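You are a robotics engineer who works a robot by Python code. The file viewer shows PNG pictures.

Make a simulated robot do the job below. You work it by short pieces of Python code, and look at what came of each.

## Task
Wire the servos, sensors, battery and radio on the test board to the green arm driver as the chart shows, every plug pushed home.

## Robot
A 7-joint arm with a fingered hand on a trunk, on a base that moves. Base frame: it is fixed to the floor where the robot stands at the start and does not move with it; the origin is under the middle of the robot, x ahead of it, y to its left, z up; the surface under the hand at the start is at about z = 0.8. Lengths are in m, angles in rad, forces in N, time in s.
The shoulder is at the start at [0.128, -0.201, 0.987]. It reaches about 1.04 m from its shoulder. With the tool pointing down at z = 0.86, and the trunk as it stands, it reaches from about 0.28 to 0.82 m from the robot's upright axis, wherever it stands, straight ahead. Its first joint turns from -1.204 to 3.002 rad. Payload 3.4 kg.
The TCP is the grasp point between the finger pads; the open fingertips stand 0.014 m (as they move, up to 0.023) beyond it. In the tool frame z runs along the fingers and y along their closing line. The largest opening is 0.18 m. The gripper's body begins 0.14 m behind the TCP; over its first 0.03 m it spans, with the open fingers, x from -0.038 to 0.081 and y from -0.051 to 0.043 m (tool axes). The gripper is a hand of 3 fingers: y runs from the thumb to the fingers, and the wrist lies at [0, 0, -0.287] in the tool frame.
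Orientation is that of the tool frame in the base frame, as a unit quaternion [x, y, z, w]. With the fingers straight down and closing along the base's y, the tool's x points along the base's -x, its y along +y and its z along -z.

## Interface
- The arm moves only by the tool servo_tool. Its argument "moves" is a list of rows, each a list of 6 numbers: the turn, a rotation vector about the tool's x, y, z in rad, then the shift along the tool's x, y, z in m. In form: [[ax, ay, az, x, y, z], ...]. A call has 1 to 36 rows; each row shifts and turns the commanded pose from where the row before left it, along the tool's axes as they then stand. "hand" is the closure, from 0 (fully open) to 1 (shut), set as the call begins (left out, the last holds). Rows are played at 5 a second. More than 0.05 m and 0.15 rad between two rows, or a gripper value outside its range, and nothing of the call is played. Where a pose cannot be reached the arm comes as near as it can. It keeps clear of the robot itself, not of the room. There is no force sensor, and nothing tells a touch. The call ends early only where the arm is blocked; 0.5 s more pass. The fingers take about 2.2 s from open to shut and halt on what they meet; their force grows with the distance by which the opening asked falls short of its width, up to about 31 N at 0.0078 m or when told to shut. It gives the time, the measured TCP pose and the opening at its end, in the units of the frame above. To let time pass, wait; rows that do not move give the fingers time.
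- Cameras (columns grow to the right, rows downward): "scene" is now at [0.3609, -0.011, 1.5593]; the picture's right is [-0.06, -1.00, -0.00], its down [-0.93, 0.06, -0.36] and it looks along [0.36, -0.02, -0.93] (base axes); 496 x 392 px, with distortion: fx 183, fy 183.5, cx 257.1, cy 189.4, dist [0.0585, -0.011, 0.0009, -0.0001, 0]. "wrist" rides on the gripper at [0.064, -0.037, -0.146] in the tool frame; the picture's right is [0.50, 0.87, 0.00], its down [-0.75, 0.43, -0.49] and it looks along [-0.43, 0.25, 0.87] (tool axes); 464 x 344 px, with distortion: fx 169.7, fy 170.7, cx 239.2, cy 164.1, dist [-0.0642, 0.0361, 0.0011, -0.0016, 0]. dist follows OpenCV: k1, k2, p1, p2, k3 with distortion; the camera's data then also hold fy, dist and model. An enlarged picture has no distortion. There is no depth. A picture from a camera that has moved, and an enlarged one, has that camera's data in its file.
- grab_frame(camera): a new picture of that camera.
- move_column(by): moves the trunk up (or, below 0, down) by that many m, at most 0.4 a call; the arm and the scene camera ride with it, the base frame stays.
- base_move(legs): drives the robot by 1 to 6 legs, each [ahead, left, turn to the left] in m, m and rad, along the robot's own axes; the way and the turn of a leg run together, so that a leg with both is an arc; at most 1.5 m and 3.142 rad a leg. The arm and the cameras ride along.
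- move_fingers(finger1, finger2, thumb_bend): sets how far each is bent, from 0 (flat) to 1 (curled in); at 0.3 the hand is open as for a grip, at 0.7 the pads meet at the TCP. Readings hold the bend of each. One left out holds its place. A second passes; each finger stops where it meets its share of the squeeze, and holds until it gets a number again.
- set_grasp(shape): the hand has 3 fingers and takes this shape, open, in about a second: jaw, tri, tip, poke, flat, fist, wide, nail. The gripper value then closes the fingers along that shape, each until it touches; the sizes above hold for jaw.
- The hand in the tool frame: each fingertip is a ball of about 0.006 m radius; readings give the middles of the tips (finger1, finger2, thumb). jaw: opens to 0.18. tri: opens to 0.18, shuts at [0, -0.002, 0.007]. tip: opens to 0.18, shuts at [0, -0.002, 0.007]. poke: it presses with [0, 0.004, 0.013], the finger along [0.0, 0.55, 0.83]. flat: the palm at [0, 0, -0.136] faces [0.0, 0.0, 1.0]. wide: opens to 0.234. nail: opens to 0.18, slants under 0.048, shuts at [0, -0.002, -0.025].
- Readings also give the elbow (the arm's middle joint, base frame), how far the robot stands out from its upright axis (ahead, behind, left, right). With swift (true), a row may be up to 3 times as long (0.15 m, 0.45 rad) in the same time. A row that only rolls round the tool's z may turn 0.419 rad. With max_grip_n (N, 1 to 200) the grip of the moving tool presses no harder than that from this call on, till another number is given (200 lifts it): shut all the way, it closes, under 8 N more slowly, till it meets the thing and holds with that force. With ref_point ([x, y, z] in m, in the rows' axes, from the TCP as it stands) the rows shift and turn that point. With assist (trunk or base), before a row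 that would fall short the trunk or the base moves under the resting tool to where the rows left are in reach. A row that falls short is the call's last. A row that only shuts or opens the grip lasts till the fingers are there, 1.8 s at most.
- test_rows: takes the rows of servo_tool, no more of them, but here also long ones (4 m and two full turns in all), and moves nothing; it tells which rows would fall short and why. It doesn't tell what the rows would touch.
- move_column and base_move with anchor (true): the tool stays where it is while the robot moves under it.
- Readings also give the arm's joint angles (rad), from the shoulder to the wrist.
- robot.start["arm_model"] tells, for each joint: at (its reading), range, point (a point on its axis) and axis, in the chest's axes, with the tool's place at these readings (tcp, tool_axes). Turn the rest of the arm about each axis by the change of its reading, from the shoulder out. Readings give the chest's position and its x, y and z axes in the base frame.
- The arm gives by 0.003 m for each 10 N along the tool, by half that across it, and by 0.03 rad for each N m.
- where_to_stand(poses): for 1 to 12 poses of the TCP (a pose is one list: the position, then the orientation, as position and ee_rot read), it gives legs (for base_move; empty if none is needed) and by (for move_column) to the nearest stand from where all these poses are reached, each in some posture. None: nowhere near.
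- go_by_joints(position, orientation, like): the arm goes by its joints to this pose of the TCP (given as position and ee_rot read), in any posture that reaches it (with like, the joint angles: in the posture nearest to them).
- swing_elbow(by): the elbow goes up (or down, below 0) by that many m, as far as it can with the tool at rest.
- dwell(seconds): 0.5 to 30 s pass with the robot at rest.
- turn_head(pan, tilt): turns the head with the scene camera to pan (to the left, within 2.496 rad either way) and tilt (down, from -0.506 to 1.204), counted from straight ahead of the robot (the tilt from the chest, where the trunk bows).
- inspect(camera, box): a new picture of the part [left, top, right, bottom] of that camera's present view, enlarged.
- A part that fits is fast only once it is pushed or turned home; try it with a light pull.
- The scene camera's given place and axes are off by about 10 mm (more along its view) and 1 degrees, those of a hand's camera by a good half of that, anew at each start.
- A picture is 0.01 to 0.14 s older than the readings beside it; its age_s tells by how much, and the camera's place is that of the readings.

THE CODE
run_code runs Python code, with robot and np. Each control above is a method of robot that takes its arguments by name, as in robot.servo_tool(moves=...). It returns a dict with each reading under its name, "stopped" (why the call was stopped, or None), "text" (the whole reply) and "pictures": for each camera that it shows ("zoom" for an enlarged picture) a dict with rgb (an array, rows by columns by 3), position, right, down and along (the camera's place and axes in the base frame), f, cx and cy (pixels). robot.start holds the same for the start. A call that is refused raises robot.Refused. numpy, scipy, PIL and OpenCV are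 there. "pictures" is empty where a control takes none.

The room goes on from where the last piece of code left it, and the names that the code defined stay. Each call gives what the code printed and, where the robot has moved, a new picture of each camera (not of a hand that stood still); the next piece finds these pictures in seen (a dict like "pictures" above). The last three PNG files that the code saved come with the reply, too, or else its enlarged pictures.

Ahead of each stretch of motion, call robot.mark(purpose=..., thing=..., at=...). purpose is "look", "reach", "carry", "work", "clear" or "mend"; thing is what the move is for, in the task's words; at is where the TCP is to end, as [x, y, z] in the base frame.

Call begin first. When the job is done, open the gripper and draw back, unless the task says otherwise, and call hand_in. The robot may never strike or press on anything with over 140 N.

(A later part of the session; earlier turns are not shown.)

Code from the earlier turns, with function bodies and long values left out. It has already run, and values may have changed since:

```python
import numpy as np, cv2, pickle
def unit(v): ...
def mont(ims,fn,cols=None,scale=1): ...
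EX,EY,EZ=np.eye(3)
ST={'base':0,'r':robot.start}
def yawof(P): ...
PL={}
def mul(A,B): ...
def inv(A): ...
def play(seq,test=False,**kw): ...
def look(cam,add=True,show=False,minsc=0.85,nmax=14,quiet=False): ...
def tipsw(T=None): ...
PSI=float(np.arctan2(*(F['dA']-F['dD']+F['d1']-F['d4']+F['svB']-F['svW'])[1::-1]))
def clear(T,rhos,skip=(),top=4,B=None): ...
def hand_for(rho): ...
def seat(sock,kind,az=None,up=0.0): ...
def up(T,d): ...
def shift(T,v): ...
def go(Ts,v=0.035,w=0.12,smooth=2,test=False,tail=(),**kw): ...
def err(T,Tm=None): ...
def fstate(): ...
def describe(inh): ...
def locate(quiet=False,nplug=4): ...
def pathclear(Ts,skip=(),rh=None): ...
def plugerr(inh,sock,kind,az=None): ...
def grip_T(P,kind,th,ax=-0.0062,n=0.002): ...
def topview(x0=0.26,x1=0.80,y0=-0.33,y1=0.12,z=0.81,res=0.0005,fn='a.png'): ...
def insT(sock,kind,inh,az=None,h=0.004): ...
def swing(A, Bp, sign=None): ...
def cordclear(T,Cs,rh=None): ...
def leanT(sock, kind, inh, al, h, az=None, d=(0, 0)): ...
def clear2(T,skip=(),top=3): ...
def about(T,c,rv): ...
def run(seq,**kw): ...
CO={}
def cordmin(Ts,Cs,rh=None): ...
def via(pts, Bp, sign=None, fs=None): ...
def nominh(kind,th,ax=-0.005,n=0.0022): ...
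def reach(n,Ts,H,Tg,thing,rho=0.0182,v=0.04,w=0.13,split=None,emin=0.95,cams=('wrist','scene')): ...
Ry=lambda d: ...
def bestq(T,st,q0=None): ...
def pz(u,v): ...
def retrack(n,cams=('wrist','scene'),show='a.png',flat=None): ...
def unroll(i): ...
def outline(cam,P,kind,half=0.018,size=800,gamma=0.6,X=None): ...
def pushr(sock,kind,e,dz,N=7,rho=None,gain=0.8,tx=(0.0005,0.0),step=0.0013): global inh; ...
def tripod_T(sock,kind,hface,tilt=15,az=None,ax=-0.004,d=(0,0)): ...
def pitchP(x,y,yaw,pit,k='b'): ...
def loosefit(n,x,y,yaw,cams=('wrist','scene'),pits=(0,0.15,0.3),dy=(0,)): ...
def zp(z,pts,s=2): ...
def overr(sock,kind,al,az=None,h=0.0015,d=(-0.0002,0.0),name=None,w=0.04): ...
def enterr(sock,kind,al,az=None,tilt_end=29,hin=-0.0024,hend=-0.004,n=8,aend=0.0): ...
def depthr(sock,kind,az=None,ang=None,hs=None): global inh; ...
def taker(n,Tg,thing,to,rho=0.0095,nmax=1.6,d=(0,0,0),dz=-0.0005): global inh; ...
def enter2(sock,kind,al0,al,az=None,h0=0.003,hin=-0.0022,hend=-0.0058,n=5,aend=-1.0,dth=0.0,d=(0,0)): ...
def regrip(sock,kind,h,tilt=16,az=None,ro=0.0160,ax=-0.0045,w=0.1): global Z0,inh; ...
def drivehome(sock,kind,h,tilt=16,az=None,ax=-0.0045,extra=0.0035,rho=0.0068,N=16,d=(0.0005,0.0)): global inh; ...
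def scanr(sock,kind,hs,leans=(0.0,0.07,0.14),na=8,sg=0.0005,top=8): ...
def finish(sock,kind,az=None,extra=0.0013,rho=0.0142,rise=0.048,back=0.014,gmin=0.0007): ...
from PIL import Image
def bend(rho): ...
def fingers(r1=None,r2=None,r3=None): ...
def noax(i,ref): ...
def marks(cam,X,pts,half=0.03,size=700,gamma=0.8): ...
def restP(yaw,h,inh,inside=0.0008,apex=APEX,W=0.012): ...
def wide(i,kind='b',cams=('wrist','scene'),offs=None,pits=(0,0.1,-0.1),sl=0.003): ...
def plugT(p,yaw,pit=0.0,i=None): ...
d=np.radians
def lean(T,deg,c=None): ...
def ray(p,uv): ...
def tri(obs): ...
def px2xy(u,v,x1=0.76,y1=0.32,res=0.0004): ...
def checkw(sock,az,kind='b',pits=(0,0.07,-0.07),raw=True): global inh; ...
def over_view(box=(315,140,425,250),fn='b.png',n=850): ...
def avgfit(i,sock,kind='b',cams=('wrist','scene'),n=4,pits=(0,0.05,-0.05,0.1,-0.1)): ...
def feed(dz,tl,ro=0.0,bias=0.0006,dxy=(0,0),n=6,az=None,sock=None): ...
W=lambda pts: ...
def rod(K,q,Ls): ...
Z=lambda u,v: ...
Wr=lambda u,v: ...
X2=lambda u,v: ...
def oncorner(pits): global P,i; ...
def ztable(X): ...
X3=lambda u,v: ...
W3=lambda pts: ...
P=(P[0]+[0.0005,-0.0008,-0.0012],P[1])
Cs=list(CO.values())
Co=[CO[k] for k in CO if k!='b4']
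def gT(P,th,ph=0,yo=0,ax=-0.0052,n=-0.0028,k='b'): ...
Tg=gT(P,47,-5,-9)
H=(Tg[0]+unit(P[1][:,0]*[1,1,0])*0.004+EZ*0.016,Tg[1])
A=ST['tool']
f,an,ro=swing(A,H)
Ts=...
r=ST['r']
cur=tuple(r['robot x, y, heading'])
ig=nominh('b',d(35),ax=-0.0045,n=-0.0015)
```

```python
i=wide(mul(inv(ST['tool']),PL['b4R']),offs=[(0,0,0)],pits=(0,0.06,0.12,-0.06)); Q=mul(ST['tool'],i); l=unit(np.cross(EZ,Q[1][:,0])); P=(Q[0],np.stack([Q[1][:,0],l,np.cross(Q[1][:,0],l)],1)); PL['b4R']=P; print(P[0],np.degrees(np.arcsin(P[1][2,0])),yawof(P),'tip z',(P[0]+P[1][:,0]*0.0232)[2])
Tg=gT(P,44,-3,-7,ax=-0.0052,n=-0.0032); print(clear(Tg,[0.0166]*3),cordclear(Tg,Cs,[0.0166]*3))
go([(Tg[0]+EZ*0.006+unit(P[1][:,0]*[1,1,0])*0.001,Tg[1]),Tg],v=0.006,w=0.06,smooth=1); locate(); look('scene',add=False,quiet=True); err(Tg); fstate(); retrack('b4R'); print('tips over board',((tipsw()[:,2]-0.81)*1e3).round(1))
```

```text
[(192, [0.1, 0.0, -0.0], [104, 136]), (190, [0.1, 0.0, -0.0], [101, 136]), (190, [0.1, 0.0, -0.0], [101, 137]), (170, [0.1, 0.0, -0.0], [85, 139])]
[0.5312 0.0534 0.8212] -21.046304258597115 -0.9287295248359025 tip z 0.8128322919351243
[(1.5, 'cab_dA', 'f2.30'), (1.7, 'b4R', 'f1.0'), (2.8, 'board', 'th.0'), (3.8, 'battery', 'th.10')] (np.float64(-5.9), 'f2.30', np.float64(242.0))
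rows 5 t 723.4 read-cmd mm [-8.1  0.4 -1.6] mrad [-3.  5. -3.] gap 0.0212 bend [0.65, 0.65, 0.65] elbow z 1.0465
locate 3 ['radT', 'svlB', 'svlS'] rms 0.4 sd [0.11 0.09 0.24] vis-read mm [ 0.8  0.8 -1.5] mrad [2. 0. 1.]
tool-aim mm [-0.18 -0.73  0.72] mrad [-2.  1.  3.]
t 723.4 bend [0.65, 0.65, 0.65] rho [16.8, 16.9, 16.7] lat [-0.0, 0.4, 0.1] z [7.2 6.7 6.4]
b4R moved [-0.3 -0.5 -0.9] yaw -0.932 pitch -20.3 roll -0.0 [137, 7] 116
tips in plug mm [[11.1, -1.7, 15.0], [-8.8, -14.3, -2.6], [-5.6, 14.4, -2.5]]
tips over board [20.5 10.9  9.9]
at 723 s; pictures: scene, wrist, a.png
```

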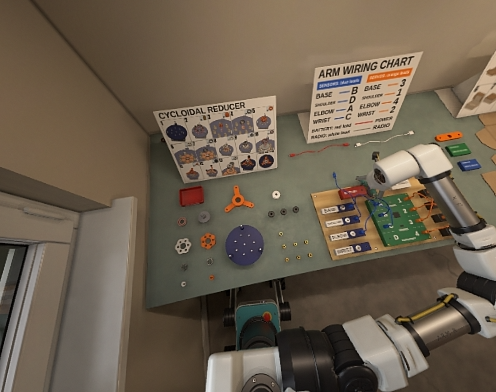

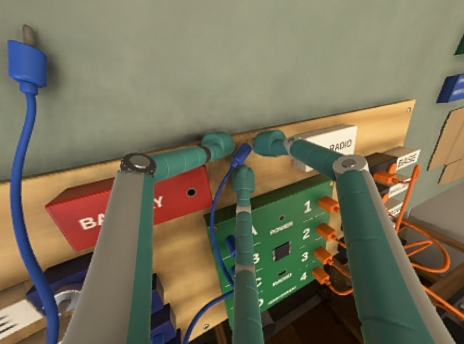

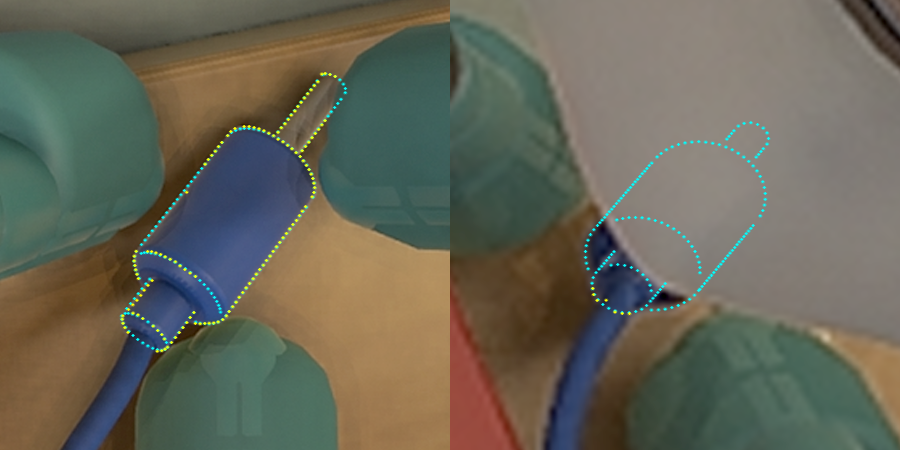

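```python
P=PL.pop('b4R'); P=(P[0]+EZ*0.0004,P[1]); run([shift(ST['tool'],-P[1][:,2]*0.0014+P[1][:,0]*0.0006)])
play([ST['cmd']],hand=hand_for(0.0095),max_grip_n=7); fstate(); inh=unroll(mul(inv(ST['tool']),P))
robot.mark(purpose='carry',thing='blue WRIST lead to the WRIST sensor',at=[float(x) for x in insT('snW','b',inh)[0]])
go([shift(up(ST['tool'],0.034),np.array([-0.002,-0.016,0]))],v=0.010,w=0.06); fstate(); locate(); look('scene',add=False,quiet=True)
inh=wide(inh,offs=[(0,0,0),(0,0,-0.001),(0.001,0,-0.001),(0,0.001,0),(0,-0.001,0),(0,0,0.001)],pits=(0,0.1,-0.06,0.18)); describe(inh)
```

```text
rows 1 t 723.8 read-cmd mm [-8.1  0.6 -0.3] mrad [-3.  5. -5.] gap 0.0213 bend [0.65, 0.65, 0.65] elbow z 1.0465
rows 1 t 724.7 read-cmd mm [-8.3  0.9 -2.5] mrad [-2.  5. -0.] gap 0.0138 bend [0.68, 0.68, 0.67] elbow z 1.0448
t 724.7 bend [0.68, 0.68, 0.67] rho [10.0, 9.9, 12.7] lat [0.3, 0.1, -0.1] z [5.9 7.1 5.5]
rows 6 t 726.3 read-cmd mm [-8.   0.6 -3.1] mrad [-2.  4. -3.] gap 0.0137 bend [0.69, 0.68, 0.67] elbow z 1.0523
t 726.3 bend [0.69, 0.68, 0.67] rho [10.0, 9.9, 12.7] lat [0.3, 0.1, -0.1] z [5.9 7.1 5.5]
locate 4 ['batT', 'radT', 'svlB', 'svlS', 'b2R'] rms 0.47 sd [0.11 0.13 0.14] vis-read mm [ 0.9  0.  -0.6] mrad [-0.  2. -0.]
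[(65, [0.2, 0.3, -0.4], [53, 35]), (63, [0.8, -0.1, -1.3], [58, 36]), (63, [0.6, 0.0, -0.9], [62, 35]), (63, [0.6, 0.0, -0.9], [63, 37]), (62, [0.6, -0.0, -1.1], [62, 34])]
theta 43.7 z in plug [ 0.72 -0.08 -0.69] tips in plug mm [[5.6, -1.8, 9.8], [-4.7, -9.0, -1.9], [-4.7, 10.6, -1.9]]
at 726 s; pictures: scene, wrist, a.png
```

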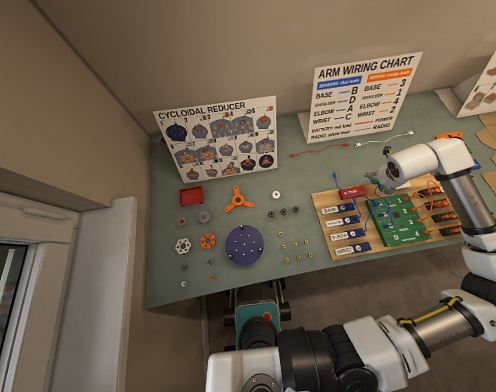

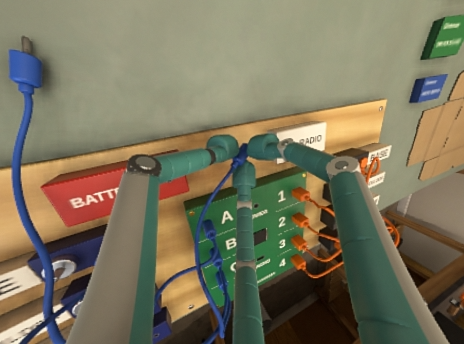

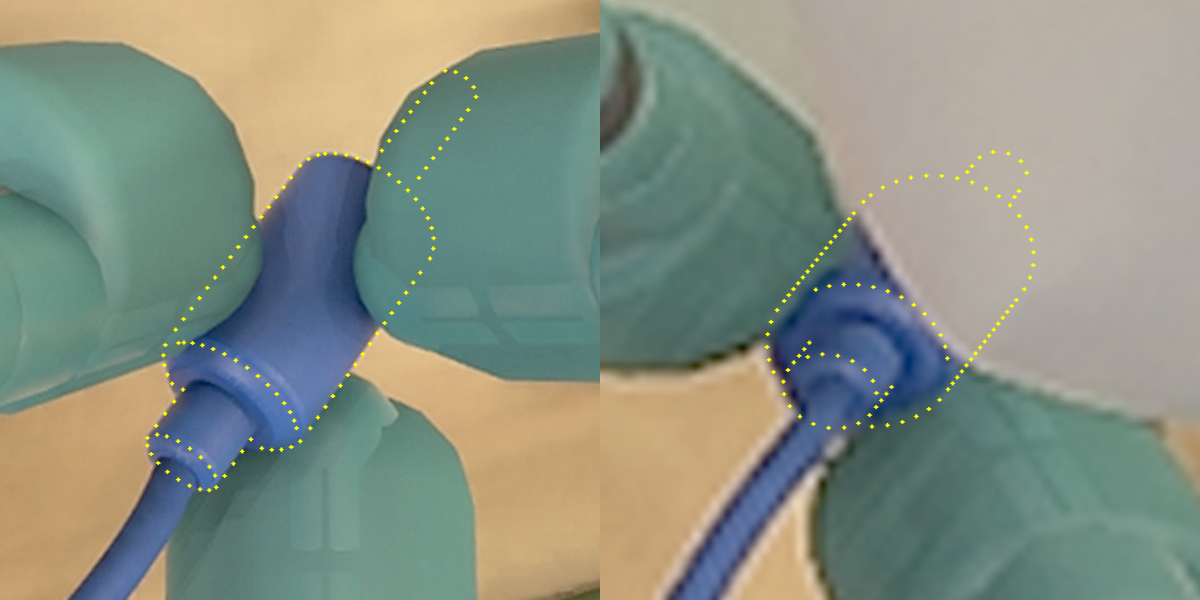

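```python
Co=[CO[k] for k in CO if k!='b4']; pts=[[0.49,0.0,0.912],[0.425,-0.02,0.972],[0.335,-0.008,0.97],[0.283,0.06,0.935],[0.282,0.132,0.892]]
for az in (-15,0,15,30):
    Bp=leanT('snW','b',inh,d(4),0.006,PSI+d(az)); Ts=via(pts,Bp,fs=[0.12,0.38,0.65,0.88,1.0],sign=1); m=bestq(Bp,cur,[-0.46,1.1,1.55,2.36,-1.55,1.7,1.35])
    print(az,Bp[1][:,2].round(2),round(m[0],2),m[1].round(2),m[2].round(2),pathclear(Ts),cordmin(Ts,Co),go(Ts+[up(Bp,-0.012)],test=True)[:170])
```

```text
swing, roll [ 36. 141.]
-15 [ 0.64 -0.01 -0.77] 0.01 [-0.5   0.85  1.7   2.45 -1.49  1.66  1.41] [-0.14  0.06  0.84] (((15.1, 'sensorW', 'f1.47'), 49), 50) (39.1, 'f2.0', 41) every row is in reach
swing, roll [ 42. 127.]
0 [ 0.62  0.15 -0.77] 0.13 [-0.51  0.83  1.65  2.33 -1.37  1.63  1.06] [-0.15  0.07  0.84] (((15.4, 'sensorW', 'f1.47'), 49), 50) (40.8, 'th.0', 41) every row is in reach
swing, roll [ 47. 112.]
15 [ 0.56  0.31 -0.77] 0.28 [-0.52  0.86  1.58  2.19 -1.26  1.65  0.76] [-0.14  0.06  0.85] (((15.4, 'sensorW', 'f1.47'), 49), 50) (38.0, 'th.0', 41) every row is in reach
swing, roll [53. 97.]
30 [ 0.46  0.44 -0.77] 0.29 [-0.52  0.93  1.51  2.06 -1.17  1.71  0.5 ] [-0.12  0.05  0.86] (((15.0, 'sensorW', 'f1.47'), 49), 50) (32.9, 'th.47', 41) every row is in reach
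at 726 s; pictures: scene, wrist
```

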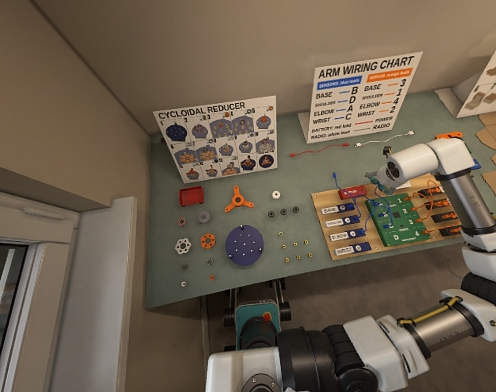

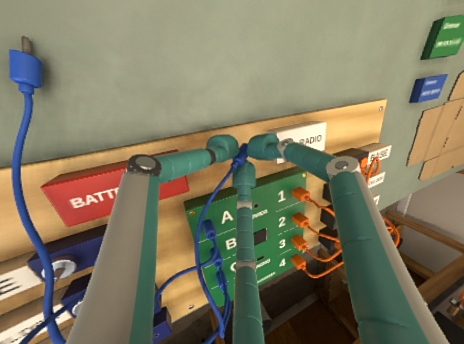

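```python
AZ=PSI-d(5); Bp=leanT('snW','b',inh,d(6),0.007,AZ); Ts=via(pts,Bp,fs=[0.12,0.38,0.65,0.88,1.0],sign=1); t_=go(Ts,test=True); print(t_)
if t_.startswith('every'):
    go(Ts,v=0.025,w=0.12); fstate(); print(ST['r']['joint angles'],ST['r']['elbow']); e=checkw('snW',AZ,pits=(0,0.07,0.14,0.2)); over_view()
```

```text
swing, roll [ 38. 131.]
every row is in reach
rows 25 t 732.0 read-cmd mm [-8.7  3.4 -4.9] mrad [-2.  8. -7.] gap 0.0132 bend [0.69, 0.68, 0.67] elbow z 0.8753
t 732.0 bend [0.69, 0.68, 0.67] rho [10.0, 11.0, 12.7] lat [0.3, 0.3, -0.1] z [5.9 6.7 5.5]
[-0.66, 0.869, 1.752, 2.375, -1.37, 1.581, 1.222] [-0.1559, 0.0595, 0.8753]
locate 5 ['snlE'] rms 0.58 sd [0.1  0.11 0.16] vis-read mm [0.4 0.9 0.4] mrad [ 4. -2.  2.]
[(53, [-0.2, -0.0, -0.6], [50, 32]), (52, [-0.2, -0.0, -0.6], [50, 33]), (52, [-0.2, -0.1, -0.6], [50, 35]), (51, [-0.1, -0.1, -0.6], [51, 35]), (51, [-0.2, -0.0, -0.6], [53, 34])]
theta 41.2 z in plug [ 0.75 -0.07 -0.65] tips in plug mm [[5.3, -1.6, 10.6], [-5.2, -9.8, -1.9], [-4.6, 10.5, -1.6]]
snW tip off mm [0.59 4.09] tip h 6.15 face h 19.32 tilt/yaw deg [ 1.5  3.9 -0.9]
[(14.8, 'shaftW', 'f2.47'), (17.2, 'sensorW', 'f1.47'), (19.1, 'knobW', 'f1.47')]
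at 732 s; pictures: scene, wrist, a.png, b.png
```

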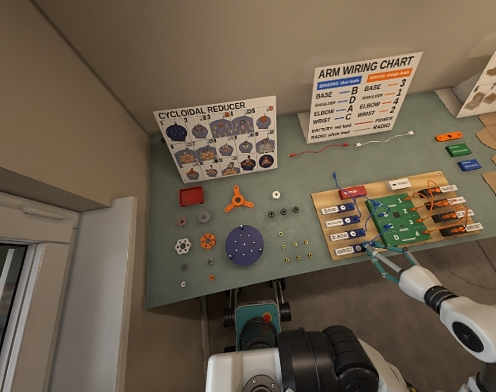

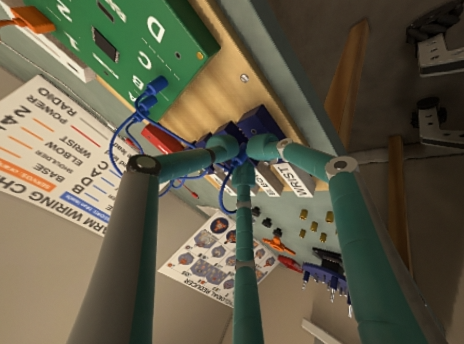

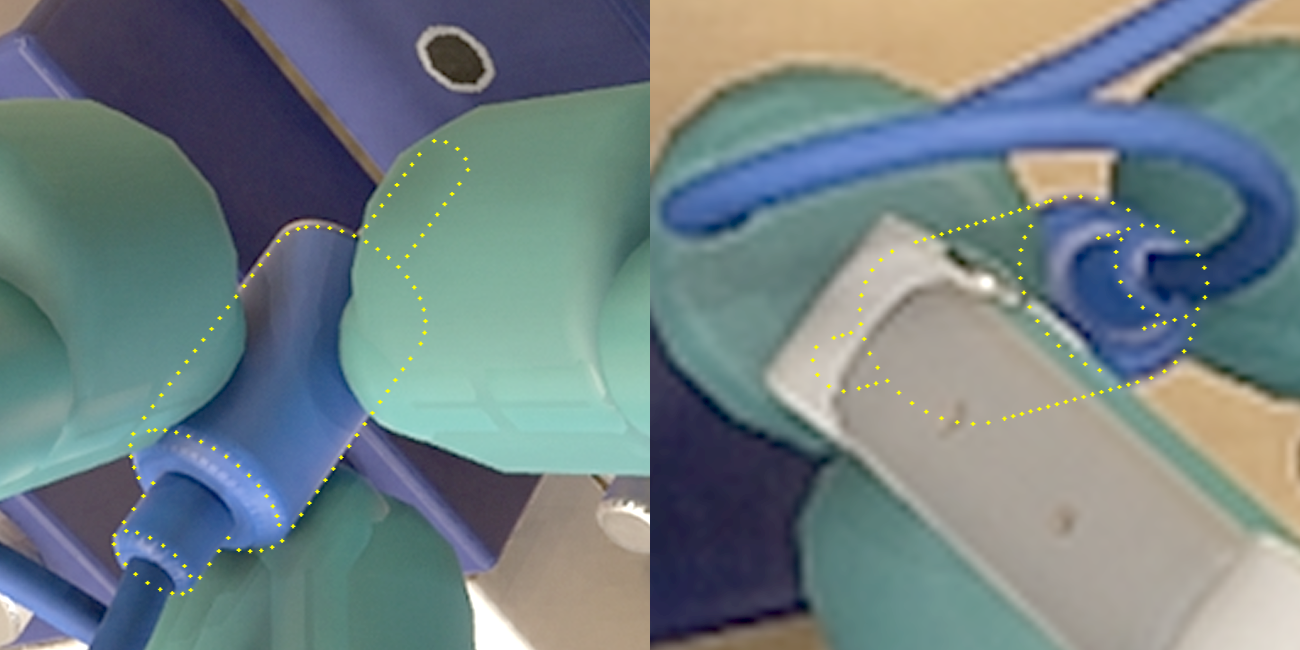

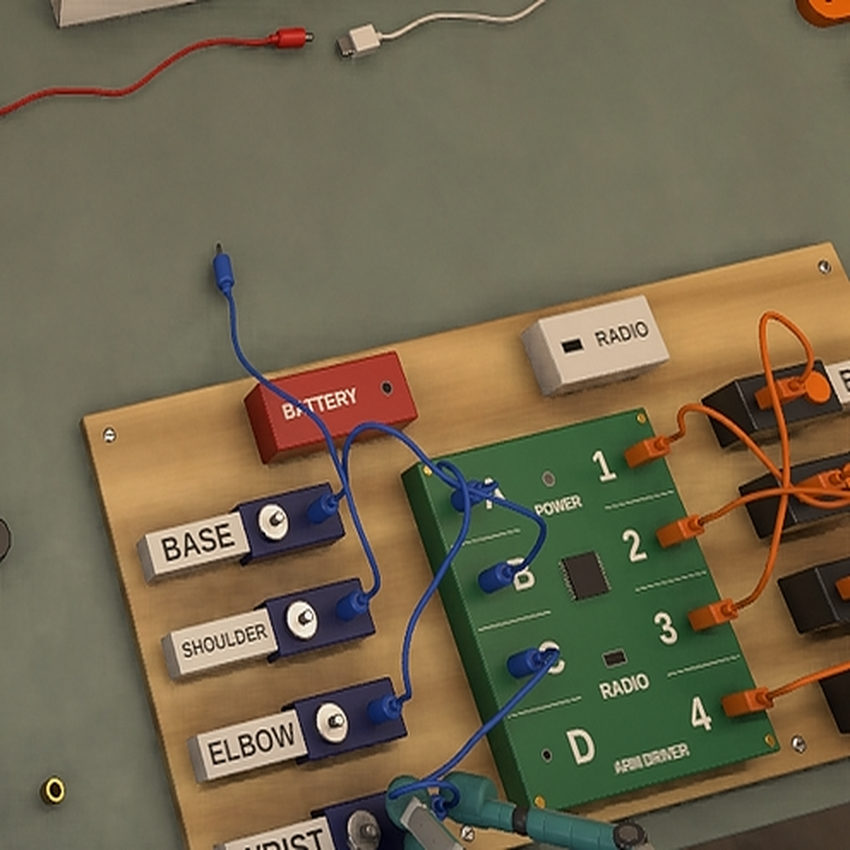

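```python
inh=avgfit(inh,'snW',n=2); describe(inh); AL=d(2)
T1=leanT('snW','b',inh,AL,0.0016,AZ); robot.mark(purpose='work',thing='push plug into the WRIST sensor',at=[float(x) for x in insT('snW','b',inh,AZ,h=0)[0]])
go([up(T1,0.002),T1],v=0.004,w=0.04,smooth=1); fstate(); e=checkw('snW',AZ,pits=(0,0.04,-0.04)); i1=avgfit(inh,'snW',n=3); describe(i1); plugerr(i1,'snW','b',AZ)
P=mul(ST['tool'],i1); X=P[0]+P[1][:,0]*0.008; mont([outline('wrist',P,'b',0.022,650,X=X),outline('scene',P,'b',0.022,650,X=X)],'a.png')
```

```text
19 tip mean [0.6  4.12 6.03] sd [0.11 0.04 0.02]
theta 41.2 z in plug [ 0.75 -0.07 -0.66] tips in plug mm [[5.2, -1.6, 10.6], [-5.3, -9.8, -1.8], [-4.8, 10.6, -1.5]]
rows 4 t 733.1 read-cmd mm [-8.9  2.8 -2.5] mrad [-3.  0. -1.] gap 0.0133 bend [0.69, 0.68, 0.67] elbow z 0.8621
t 733.1 bend [0.69, 0.68, 0.67] rho [10.0, 10.6, 12.7] lat [0.3, -0.4, -0.1] z [5.9 7.3 5.5]
locate 5 ['snlE'] rms 0.5 sd [0.1  0.11 0.15] vis-read mm [ 0.9  0.9 -0.8] mrad [ 1. -1. -0.]
[(62, [-0.2, -0.3, 0.2], [56, 39]), (61, [-0.2, -0.3, 0.2], [54, 39]), (61, [-0.2, -0.3, 0.2], [55, 35]), (61, [-0.2, -0.3, 0.2], [56, 39]), (61, [-0.2, -0.3, 0.2], [54, 37])]
theta 39.9 z in plug [ 0.77 -0.07 -0.64] tips in plug mm [[5.2, -1.3, 10.6], [-4.0, -9.7, -1.8], [-4.5, 10.9, -1.8]]
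snW tip off mm [ 0.75 -0.55] tip h 3.13 face h 16.33 tilt/yaw deg [-0.3  0.3  0.1]
[(13.7, 'sensorW', 'f1.47'), (13.9, 'shaftW', 'f2.47'), (20.9, 'knobW', 'f1.47')]
28 tip mean [ 0.65 -0.58  3.04] sd [0.15 0.05 0.02]
theta 40.1 z in plug [ 0.76 -0.07 -0.64] tips in plug mm [[5.2, -1.3, 10.5], [-4.1, -9.7, -1.8], [-4.6, 10.8, -1.8]]
snW tip off mm [ 0.65 -0.58] tip h 3.04 face h 16.24 tilt/yaw deg [-0.3  0.6  0.1]
at 733 s; pictures: scene, wrist, a.png
```

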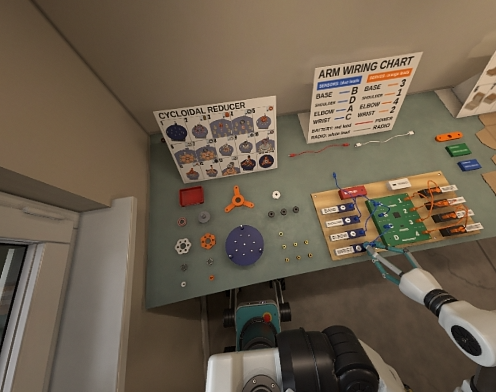

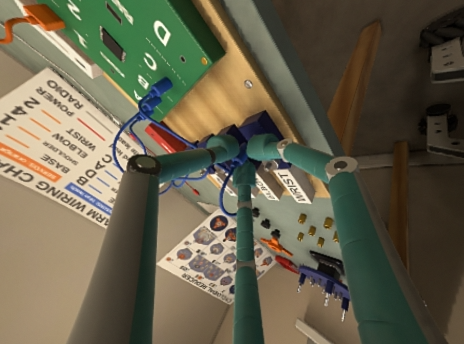

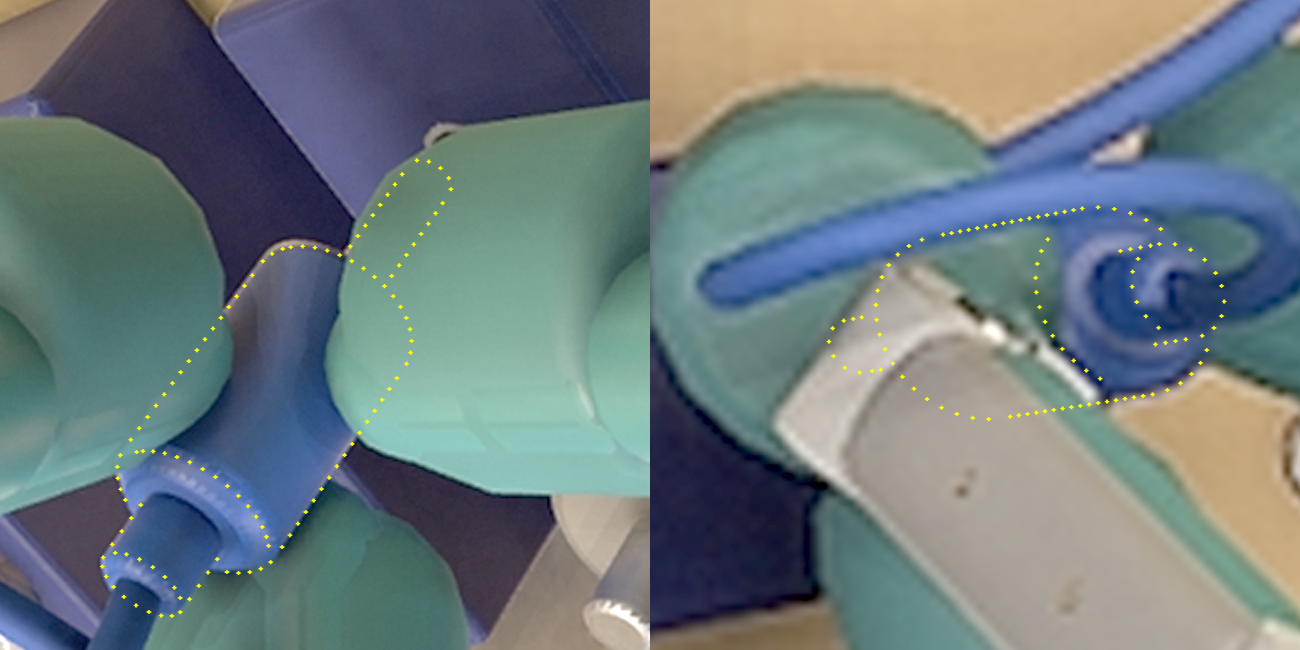

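```python
inh=i1; z0=ST['err'][0][2]; run([leanT('snW','b',inh,d(1),h,AZ,d=(0.0003,0)) for h in (0.0018,0.0006,-0.0006,-0.0018,-0.003)]); fstate(); print('give',(ST['err'][0][2]-z0)*1e3); e=checkw('snW',AZ,pits=(0,0.05,-0.05))
```

```text
rows 5 t 734.7 read-cmd mm [-9.4  2.2 -1.3] mrad [-8.  3. -8.] gap 0.0133 bend [0.69, 0.68, 0.67] elbow z 0.8664
t 734.7 bend [0.69, 0.68, 0.67] rho [10.0, 9.7, 12.7] lat [0.8, -1.2, -0.1] z [6.4 7.2 5.5]
give 1.1847244401699264
locate 5 ['snlE'] rms 0.53 sd [0.11 0.11 0.15] vis-read mm [ 1.8  1.  -1.8] mrad [ 2. -2.  0.]
[(49, [-0.3, -0.5, -0.1], [48, 37]), (48, [-0.3, -0.4, -0.2], [47, 30]), (48, [-0.2, -0.4, 0.0], [45, 38]), (47, [-0.2, -0.5, 0.0], [49, 39]), (46, [-0.1, -0.5, 0.1], [46, 37])]
theta 40.6 z in plug [ 0.76 -0.04 -0.65] tips in plug mm [[5.9, -1.2, 10.2], [-2.8, -8.9, -0.7], [-4.8, 11.2, -1.6]]
snW tip off mm [0.65 0.86] tip h -2.57 face h 10.62 tilt/yaw deg [ 2.3  1.6 -0.3]
[(8.0, 'sensorW', 'f1.47'), (10.7, 'shaftW', 'f2.47'), (18.4, 'knobW', 'f1.47')]
at 735 s; pictures: scene, wrist, a.png
```

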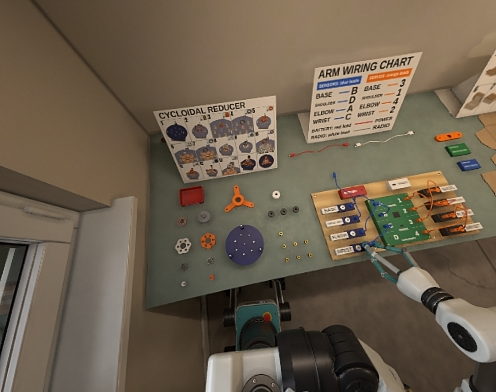

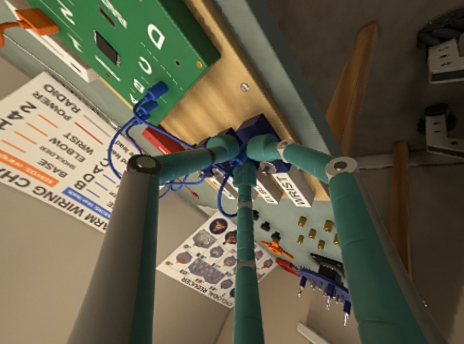

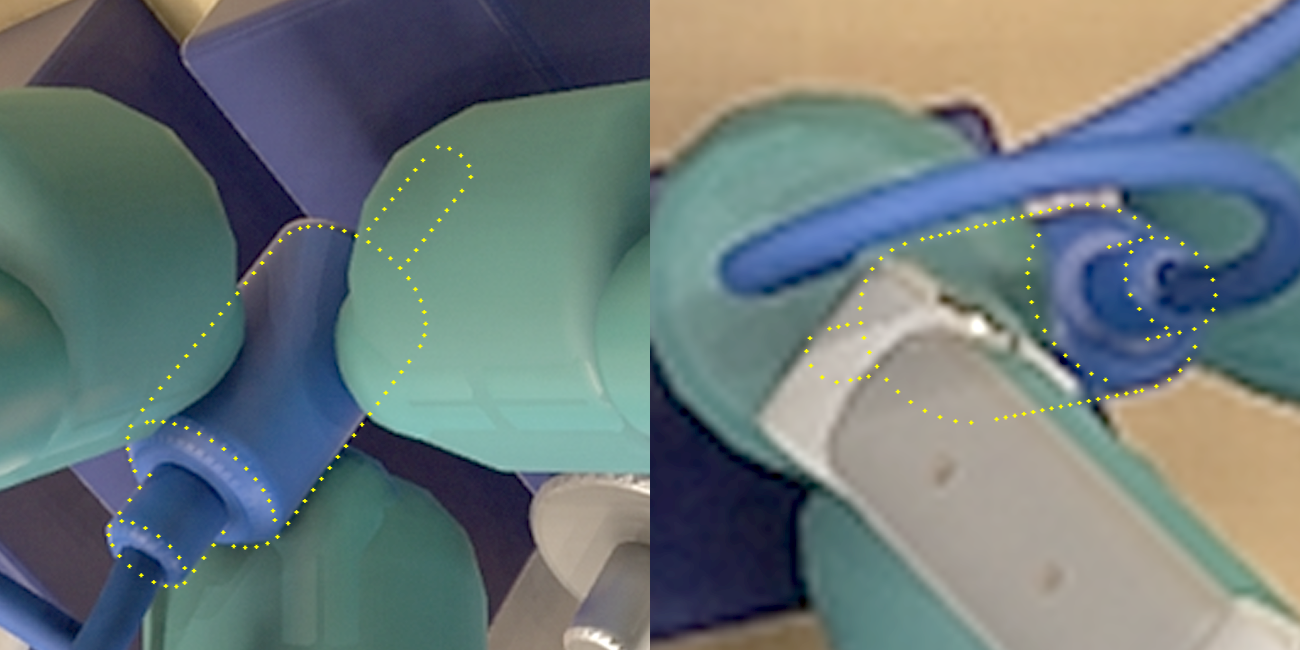

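```python
Z0=ST['err'][0][2]-0.0008; P=mul(ST['tool'],inh); seq=feed(0.0028,d(22),d(-12),bias=0.0,dxy=(-0.0008,-0.0003),n=8); print(clear2(seq[-1]),clear2(up(seq[-1],-0.009))); t_=go([seq[3],seq[-1]],v=0.002,w=0.05,test=True); print(t_)
if t_.startswith('every'):
    run(seq); AZ-=d(12); fstate(); print('give',(ST['err'][0][2]-Z0)*1e3,ST['r']['joint angles']); inh=unroll(mul(inv(ST['tool']),seat('snW','b',AZ,0.0087))); Ps,h,e=depthr('snW','b')
```

```text
[(11.4, 'sensorW', 'f1.0'), (12.2, 'shaftW', 'f2.47'), (15.6, 'sensorW', 'f2.0')] [(2.4, 'sensorW', 'f1.0'), (6.6, 'sensorW', 'f2.0'), (7.1, 'sensorW', 'th.0')]
every row is in reach
rows 8 t 736.8 read-cmd mm [-9.3  3.4 -0.1] mrad [-9.  1. -4.] gap 0.0129 bend [0.7, 0.69, 0.67] elbow z 0.9551
t 736.8 bend [0.7, 0.69, 0.67] rho [6.0, 10.8, 10.5] lat [-0.7, -2.1, 0.4] z [5.2 6.8 7.1]
give 2.051171225227887 [-0.836, 1.189, 1.822, 2.272, -1.382, 1.817, 1.627]
locate 5 ['snlE', 'snlB'] rms 0.45 sd [0.1  0.15 0.17] vis-read mm [ 1.1  0.5 -3.2] mrad [ 1. -1.  0.]
snW face h 9.2 expected 8.6 tilt [ 0.3 -0.8] [54, 37] [(50, np.float64(9.2)), (50, np.float64(9.4)), (49, np.float64(9.3)), (47, np.float64(8.9)), (44, np.float64(10.0)), (44, np.float64(10.1))]
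rear off mm [ 0.25 -0.13] gap if upright 9.2
theta 17.9 z in plug [ 0.95 -0.07 -0.3 ] tips in plug mm [[-0.0, 0.5, 10.1], [-2.1, -10.5, 0.5], [-0.9, 9.1, -0.9]]
[(11.2, 'shaftW', 'f2.47'), (13.6, 'sensorW', 'f1.0'), (14.3, 'sensorW', 'th.0')]
at 737 s; pictures: scene, wrist, a.png
```

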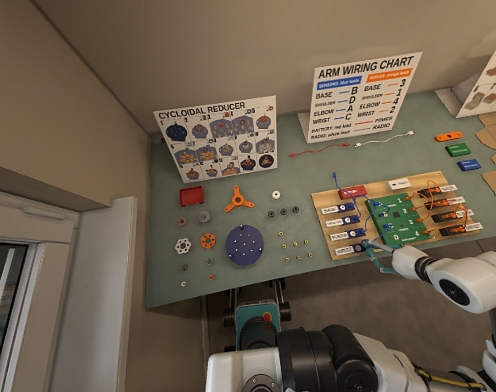

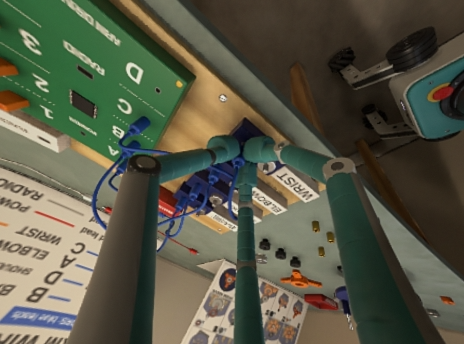

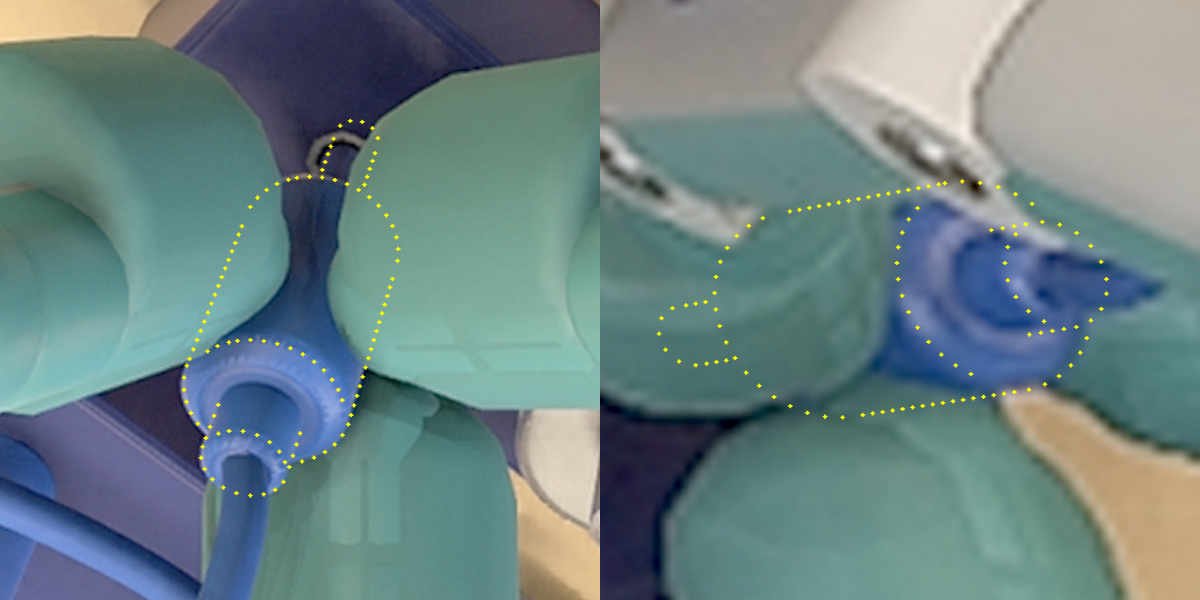

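```python
CO4=CO.pop('b4',None); out=regrip('snW','b',h,az=AZ,ax=-0.005,ro=0.0155)
if out: Ps,h,e=out
```

```text
[(13.6, 'shaftW', 'f2.47'), (14.1, 'sensorW', 'f1.0')] [(2.3, 'sensorW', 'f1.0'), (9.2, 'knobW', 'f2.47')] 30.0 every row is in reach
rows 5 t 738.7 read-cmd mm [-7.8  1.7 -2.7] mrad [ 0.  1. -2.] gap 0.0205 bend [0.66, 0.66, 0.65] elbow z 0.9652
t 738.7 bend [0.66, 0.66, 0.65] rho [16.3, 16.5, 16.1] lat [0.6, 0.5, 0.4] z [7.9 7.  6.8]
locate 5 ['snlE', 'snlB'] rms 0.37 sd [0.1  0.17 0.18] vis-read mm [-0.3  1.6 -0.9] mrad [-4. -0.  0.]
snW face h 10.22 expected 8.8 tilt [3.5 0.4] [66, 60] [(68, np.float64(10.2)), (47, np.float64(8.1)), (46, np.float64(7.1)), (41, np.float64(8.0)), (40, np.float64(9.4)), (39, np.float64(5.9))]
rear off mm [2.03 1.33] gap if upright 10.28
theta 19.1 z in plug [ 0.94 -0.03 -0.33] tips in plug mm [[2.7, 1.4, 16.1], [-6.7, -11.8, -7.3], [-5.8, 16.4, -6.2]]
[(12.7, 'sensorW', 'f1.0'), (13.9, 'shaftW', 'f2.47'), (17.9, 'knobW', 'f2.0')]
at 739 s; pictures: scene, wrist, a.png
```

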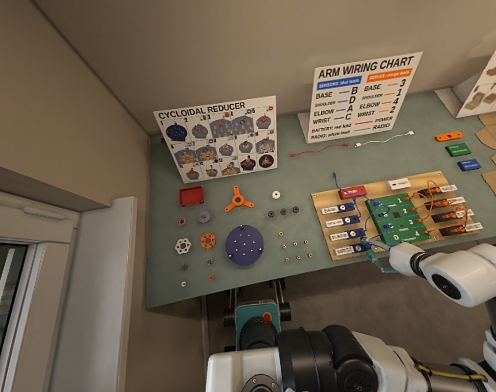

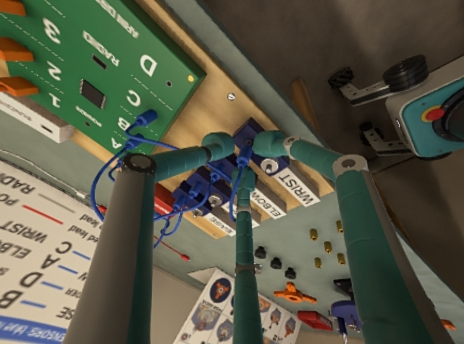

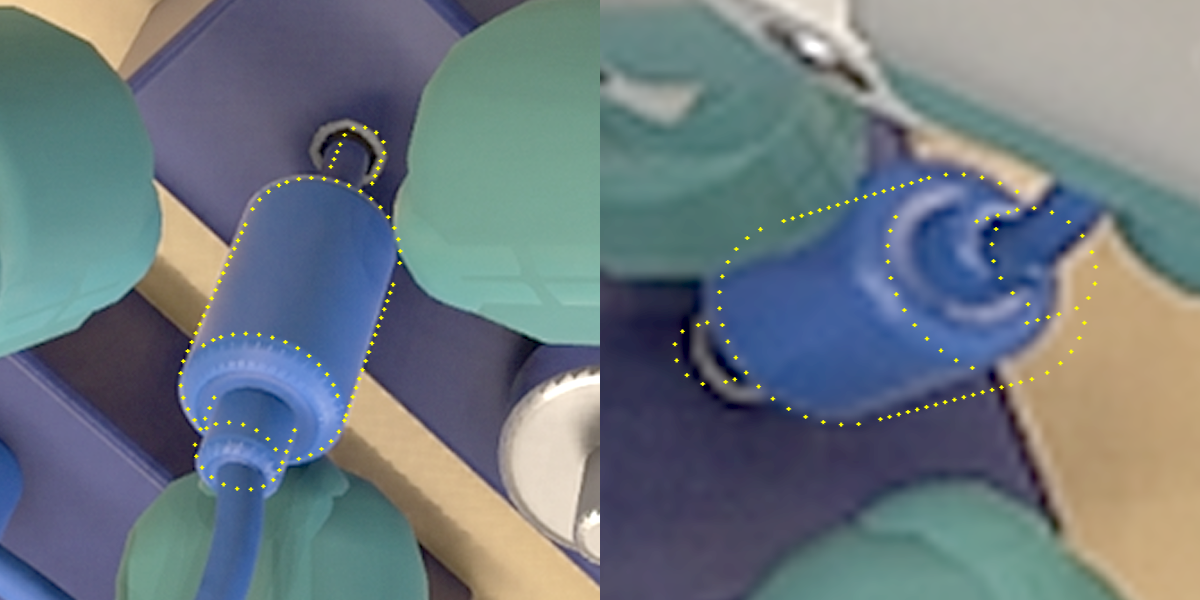

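```python
Ps,h,e=scanr('snW','b',(0.008,0.009,0.010,0.011),leans=(0.07,0.14,0.2),na=12); describe(unroll(mul(inv(ST['tool']),Ps)))
```

```text
[(96, 9.2, [8.3, 4.9]), (95, 9.2, [8.5, 4.9]), (95, 9.2, [8.2, 4.9]), (86, 9.5, [3.9, 2.8]), (78, 10.3, [8.6, 4.6]), (71, 10.7, [4.9, 6.7])]
rear off mm [3.32 2.21] gap if upright 9.18
theta 23.6 z in plug [ 0.92 -0.12 -0.38] tips in plug mm [[2.7, 1.4, 16.5], [-9.3, -10.6, -6.3], [-5.5, 17.3, -5.3]]
at 739 s; pictures: a.png
```

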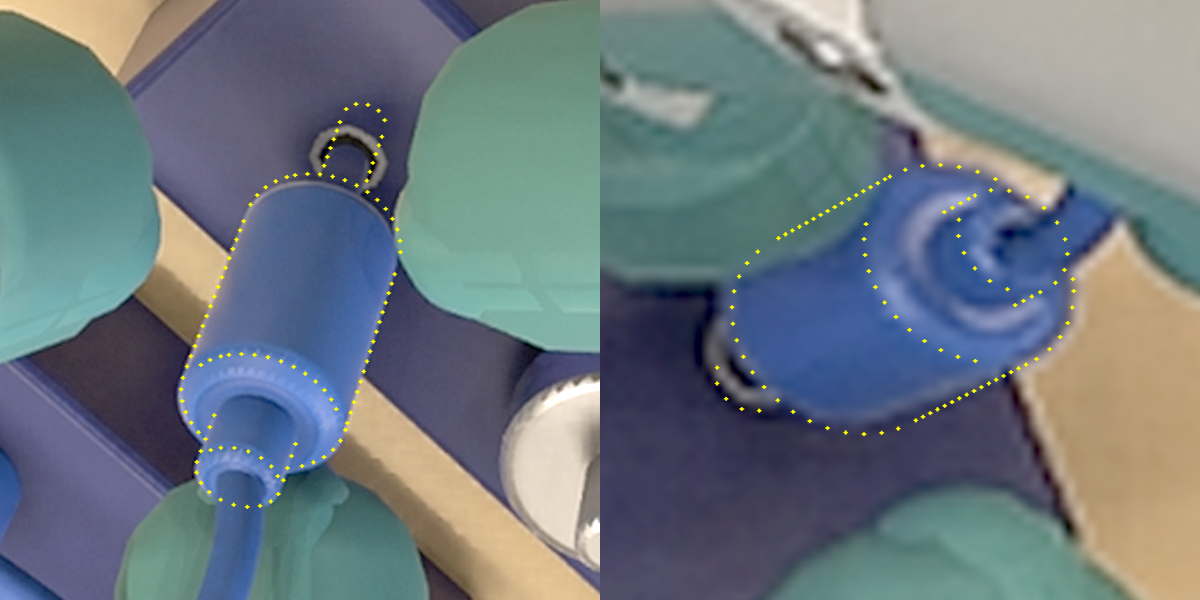

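```python
h=0.0094; T3=tripod_T('snW','b',h,16,AZ,-0.0042,(0.0008,0.0003)); run([T3]); run([T3],hand=hand_for(0.0068),max_grip_n=16); fstate()
inh=unroll(mul(inv(T3),seat('snW','b',AZ,h))); Ps,h,e=depthr('snW','b',hs=(0.008,0.009,0.010,0.011))
```

```text
rows 1 t 739.9 read-cmd mm [-8.8  2.2 -3.3] mrad [-0.  5. -0.] gap 0.0205 bend [0.66, 0.66, 0.65] elbow z 0.9652
rows 1 t 741.0 read-cmd mm [-9.   2.4 -2.9] mrad [0. 3. 2.] gap 0.0078 bend [0.69, 0.68, 0.68] elbow z 0.9665
t 741.0 bend [0.69, 0.68, 0.68] rho [9.2, 10.3, 8.6] lat [0.3, -0.8, -0.1] z [7.  6.2 6.6]
locate 5 ['snlE', 'snlB', 'radT'] rms 0.38 sd [0.1  0.16 0.17] vis-read mm [ 0.1  0.9 -0.7] mrad [ 0.  1. -0.]
snW face h 9.83 expected 9.4 tilt [-0.3  1.9] [46, 42] [(55, np.float64(9.8)), (55, np.float64(9.9)), (55, np.float64(10.0)), (54, np.float64(9.8)), (54, np.float64(9.7)), (51, np.float64(9.2))]
rear off mm [0.31 1.21] gap if upright 9.84
theta 15.1 z in plug [ 0.97 -0.03 -0.26] tips in plug mm [[-1.4, 0.2, 9.1], [-6.0, -8.6, -3.9], [-5.0, 8.0, -4.0]]
[(13.4, 'shaftW', 'f2.47'), (15.3, 'sensorW', 'f1.0'), (19.3, 'sensorW', 'th.0')]
at 741 s; pictures: scene, wrist, a.png
```

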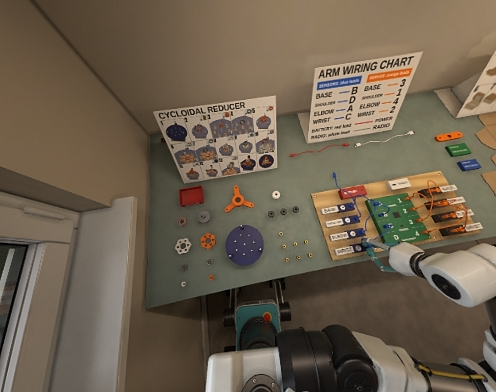

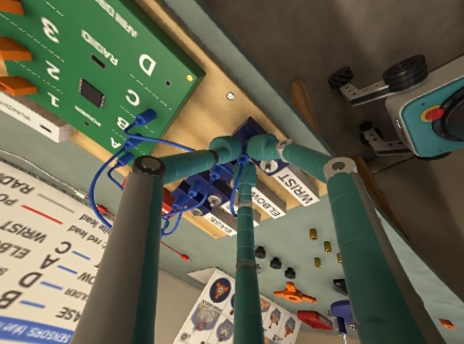

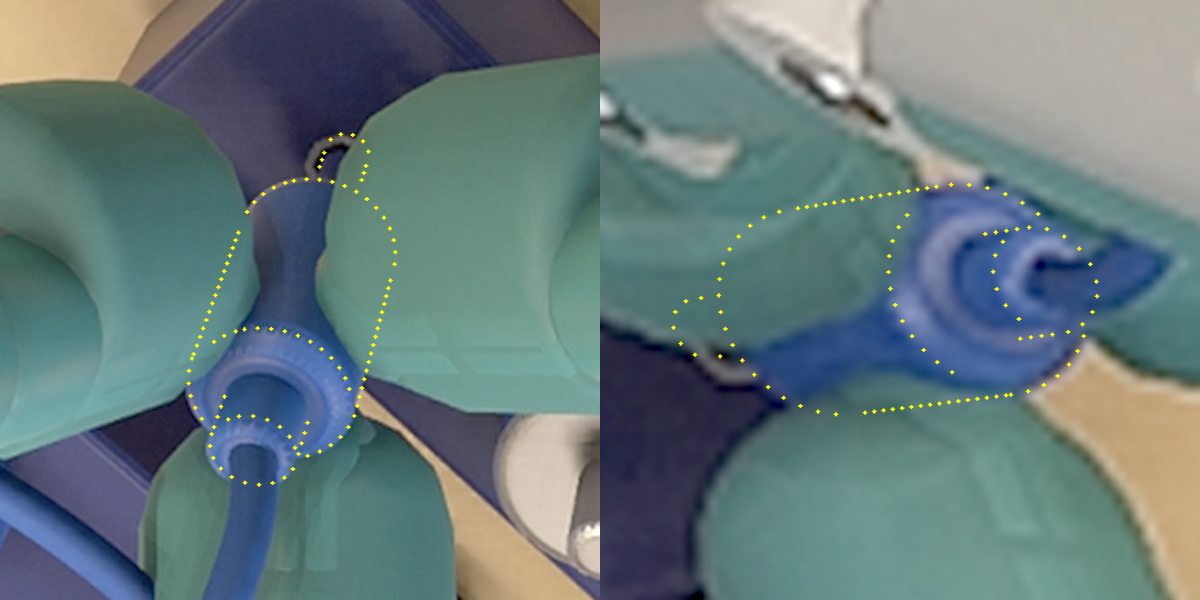

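```python
Z0=ST['err'][0][2]; Ps,h,e=pushr('snW','b',e,0.0152,N=16,tx=(0.0003,0.0002),gain=0.8,step=0.0014)
```

```text
rows 12 t 743.7 read-cmd mm [-8.4  3.3  2.4] mrad [ 0.  3. -0.] gap 0.0086 bend [0.69, 0.69, 0.68] elbow z 0.9671
t 743.7 bend [0.69, 0.69, 0.68] rho [10.6, 10.3, 9.3] lat [-0.4, -0.8, 0.2] z [6.3 6.2 5.1]
arm gives 5.3
locate 5 ['snlE', 'snlB'] rms 0.36 sd [0.09 0.15 0.16] vis-read mm [-0.3  0.3 -3. ] mrad [-0. -0. -0.]
snW face h -1.03 expected -2.4 tilt [0.1 0.8] [45, 36] [(42, np.float64(-1.0)), (42, np.float64(-1.0)), (41, np.float64(-1.0)), (31, np.float64(0.5))]
rear off mm [0.49 0.4 ] gap if upright -1.02
theta 15.8 z in plug [ 0.96 -0.02 -0.27] tips in plug mm [[-0.2, 0.8, 10.6], [-4.5, -8.8, -3.9], [-5.3, 8.6, -3.6]]
[(3.3, 'sensorW', 'f1.0'), (7.8, 'sensorW', 'f2.0'), (8.7, 'sensorW', 'th.0')]
at 744 s; pictures: scene, wrist, a.png
```

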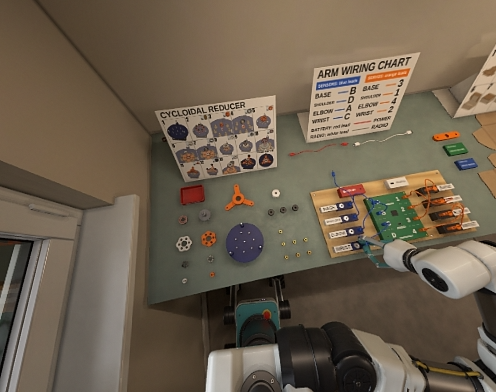

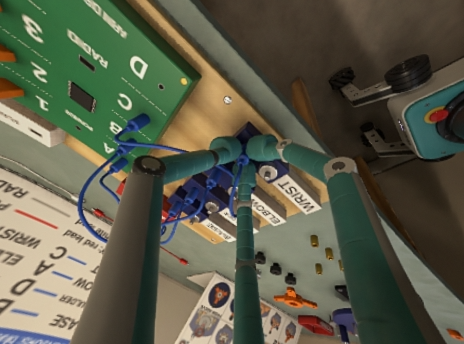

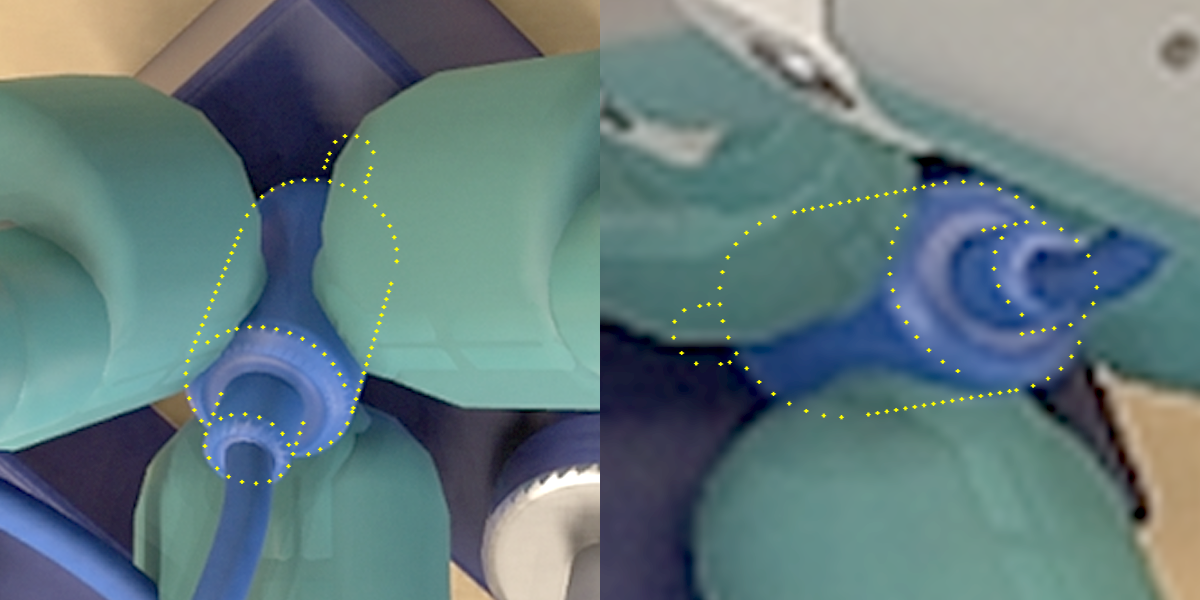

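```python
ok=finish('snW','b',az=AZ,back=0.03,rise=0.052,extra=0.001,gmin=0.0005)
S=seat('snW','b',None,-0.001); mont([outline('wrist',S,'b',0.018,600),outline('scene',S,'b',0.018,600)],'a.png'); im=topview(0.24,0.66,-0.14,0.26,z=0.815,res=0.0004,fn='b.png')
r2=robot.inspect(camera='wrist',box=[80,80,300,280]); Image.fromarray(r2['pictures']['zoom']['rgb']).resize((1100,1000),Image.LANCZOS).save('c.png')
```

```text
rows 1 t 744.0 read-cmd mm [-8.4  3.3  3.4] mrad [ 0.  3. -0.] gap 0.0086 bend [0.69, 0.69, 0.68] elbow z 0.9671
extra give 1.0
rows 4 t 746.1 read-cmd mm [-7.6  3.1 -1.7] mrad [-0.  5. -0.] gap 0.0079 bend [0.68, 0.68, 0.68] elbow z 0.9657
t 746.1 bend [0.68, 0.68, 0.68] rho [10.7, 10.4, 10.1] lat [-0.3, -1.2, 0.3] z [7.7 8.2 7.2]
rows 7 t 748.8 read-cmd mm [-7.4  3.2 -1. ] mrad [-5. -0. -5.] gap 0.0179 bend [0.66, 0.66, 0.66] elbow z 0.9725
locate 5 ['snlS', 'snlB'] rms 0.44 sd [0.13 0.23 0.27] vis-read mm [-0.1  0.6 -0.9] mrad [1. 1. 0.]
snW seated: face h mm -0.49 off [ 0. -0.] tilt/yaw [-0.6 -0.3  0. ] [16] scores [(7, np.float64(-0.5)), (7, np.float64(-0.7)), (3, np.float64(5.5))]
snW seated: face h mm -0.51 off [ 0.1  -0.09] tilt/yaw [-0.8 -0.4 -0. ] [15, 15] scores [(14, np.float64(-0.5)), (14, np.float64(-0.4)), (7, np.float64(6.7))]
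at 749 s; pictures: scene, wrist, a.png, b.png, c.png
```

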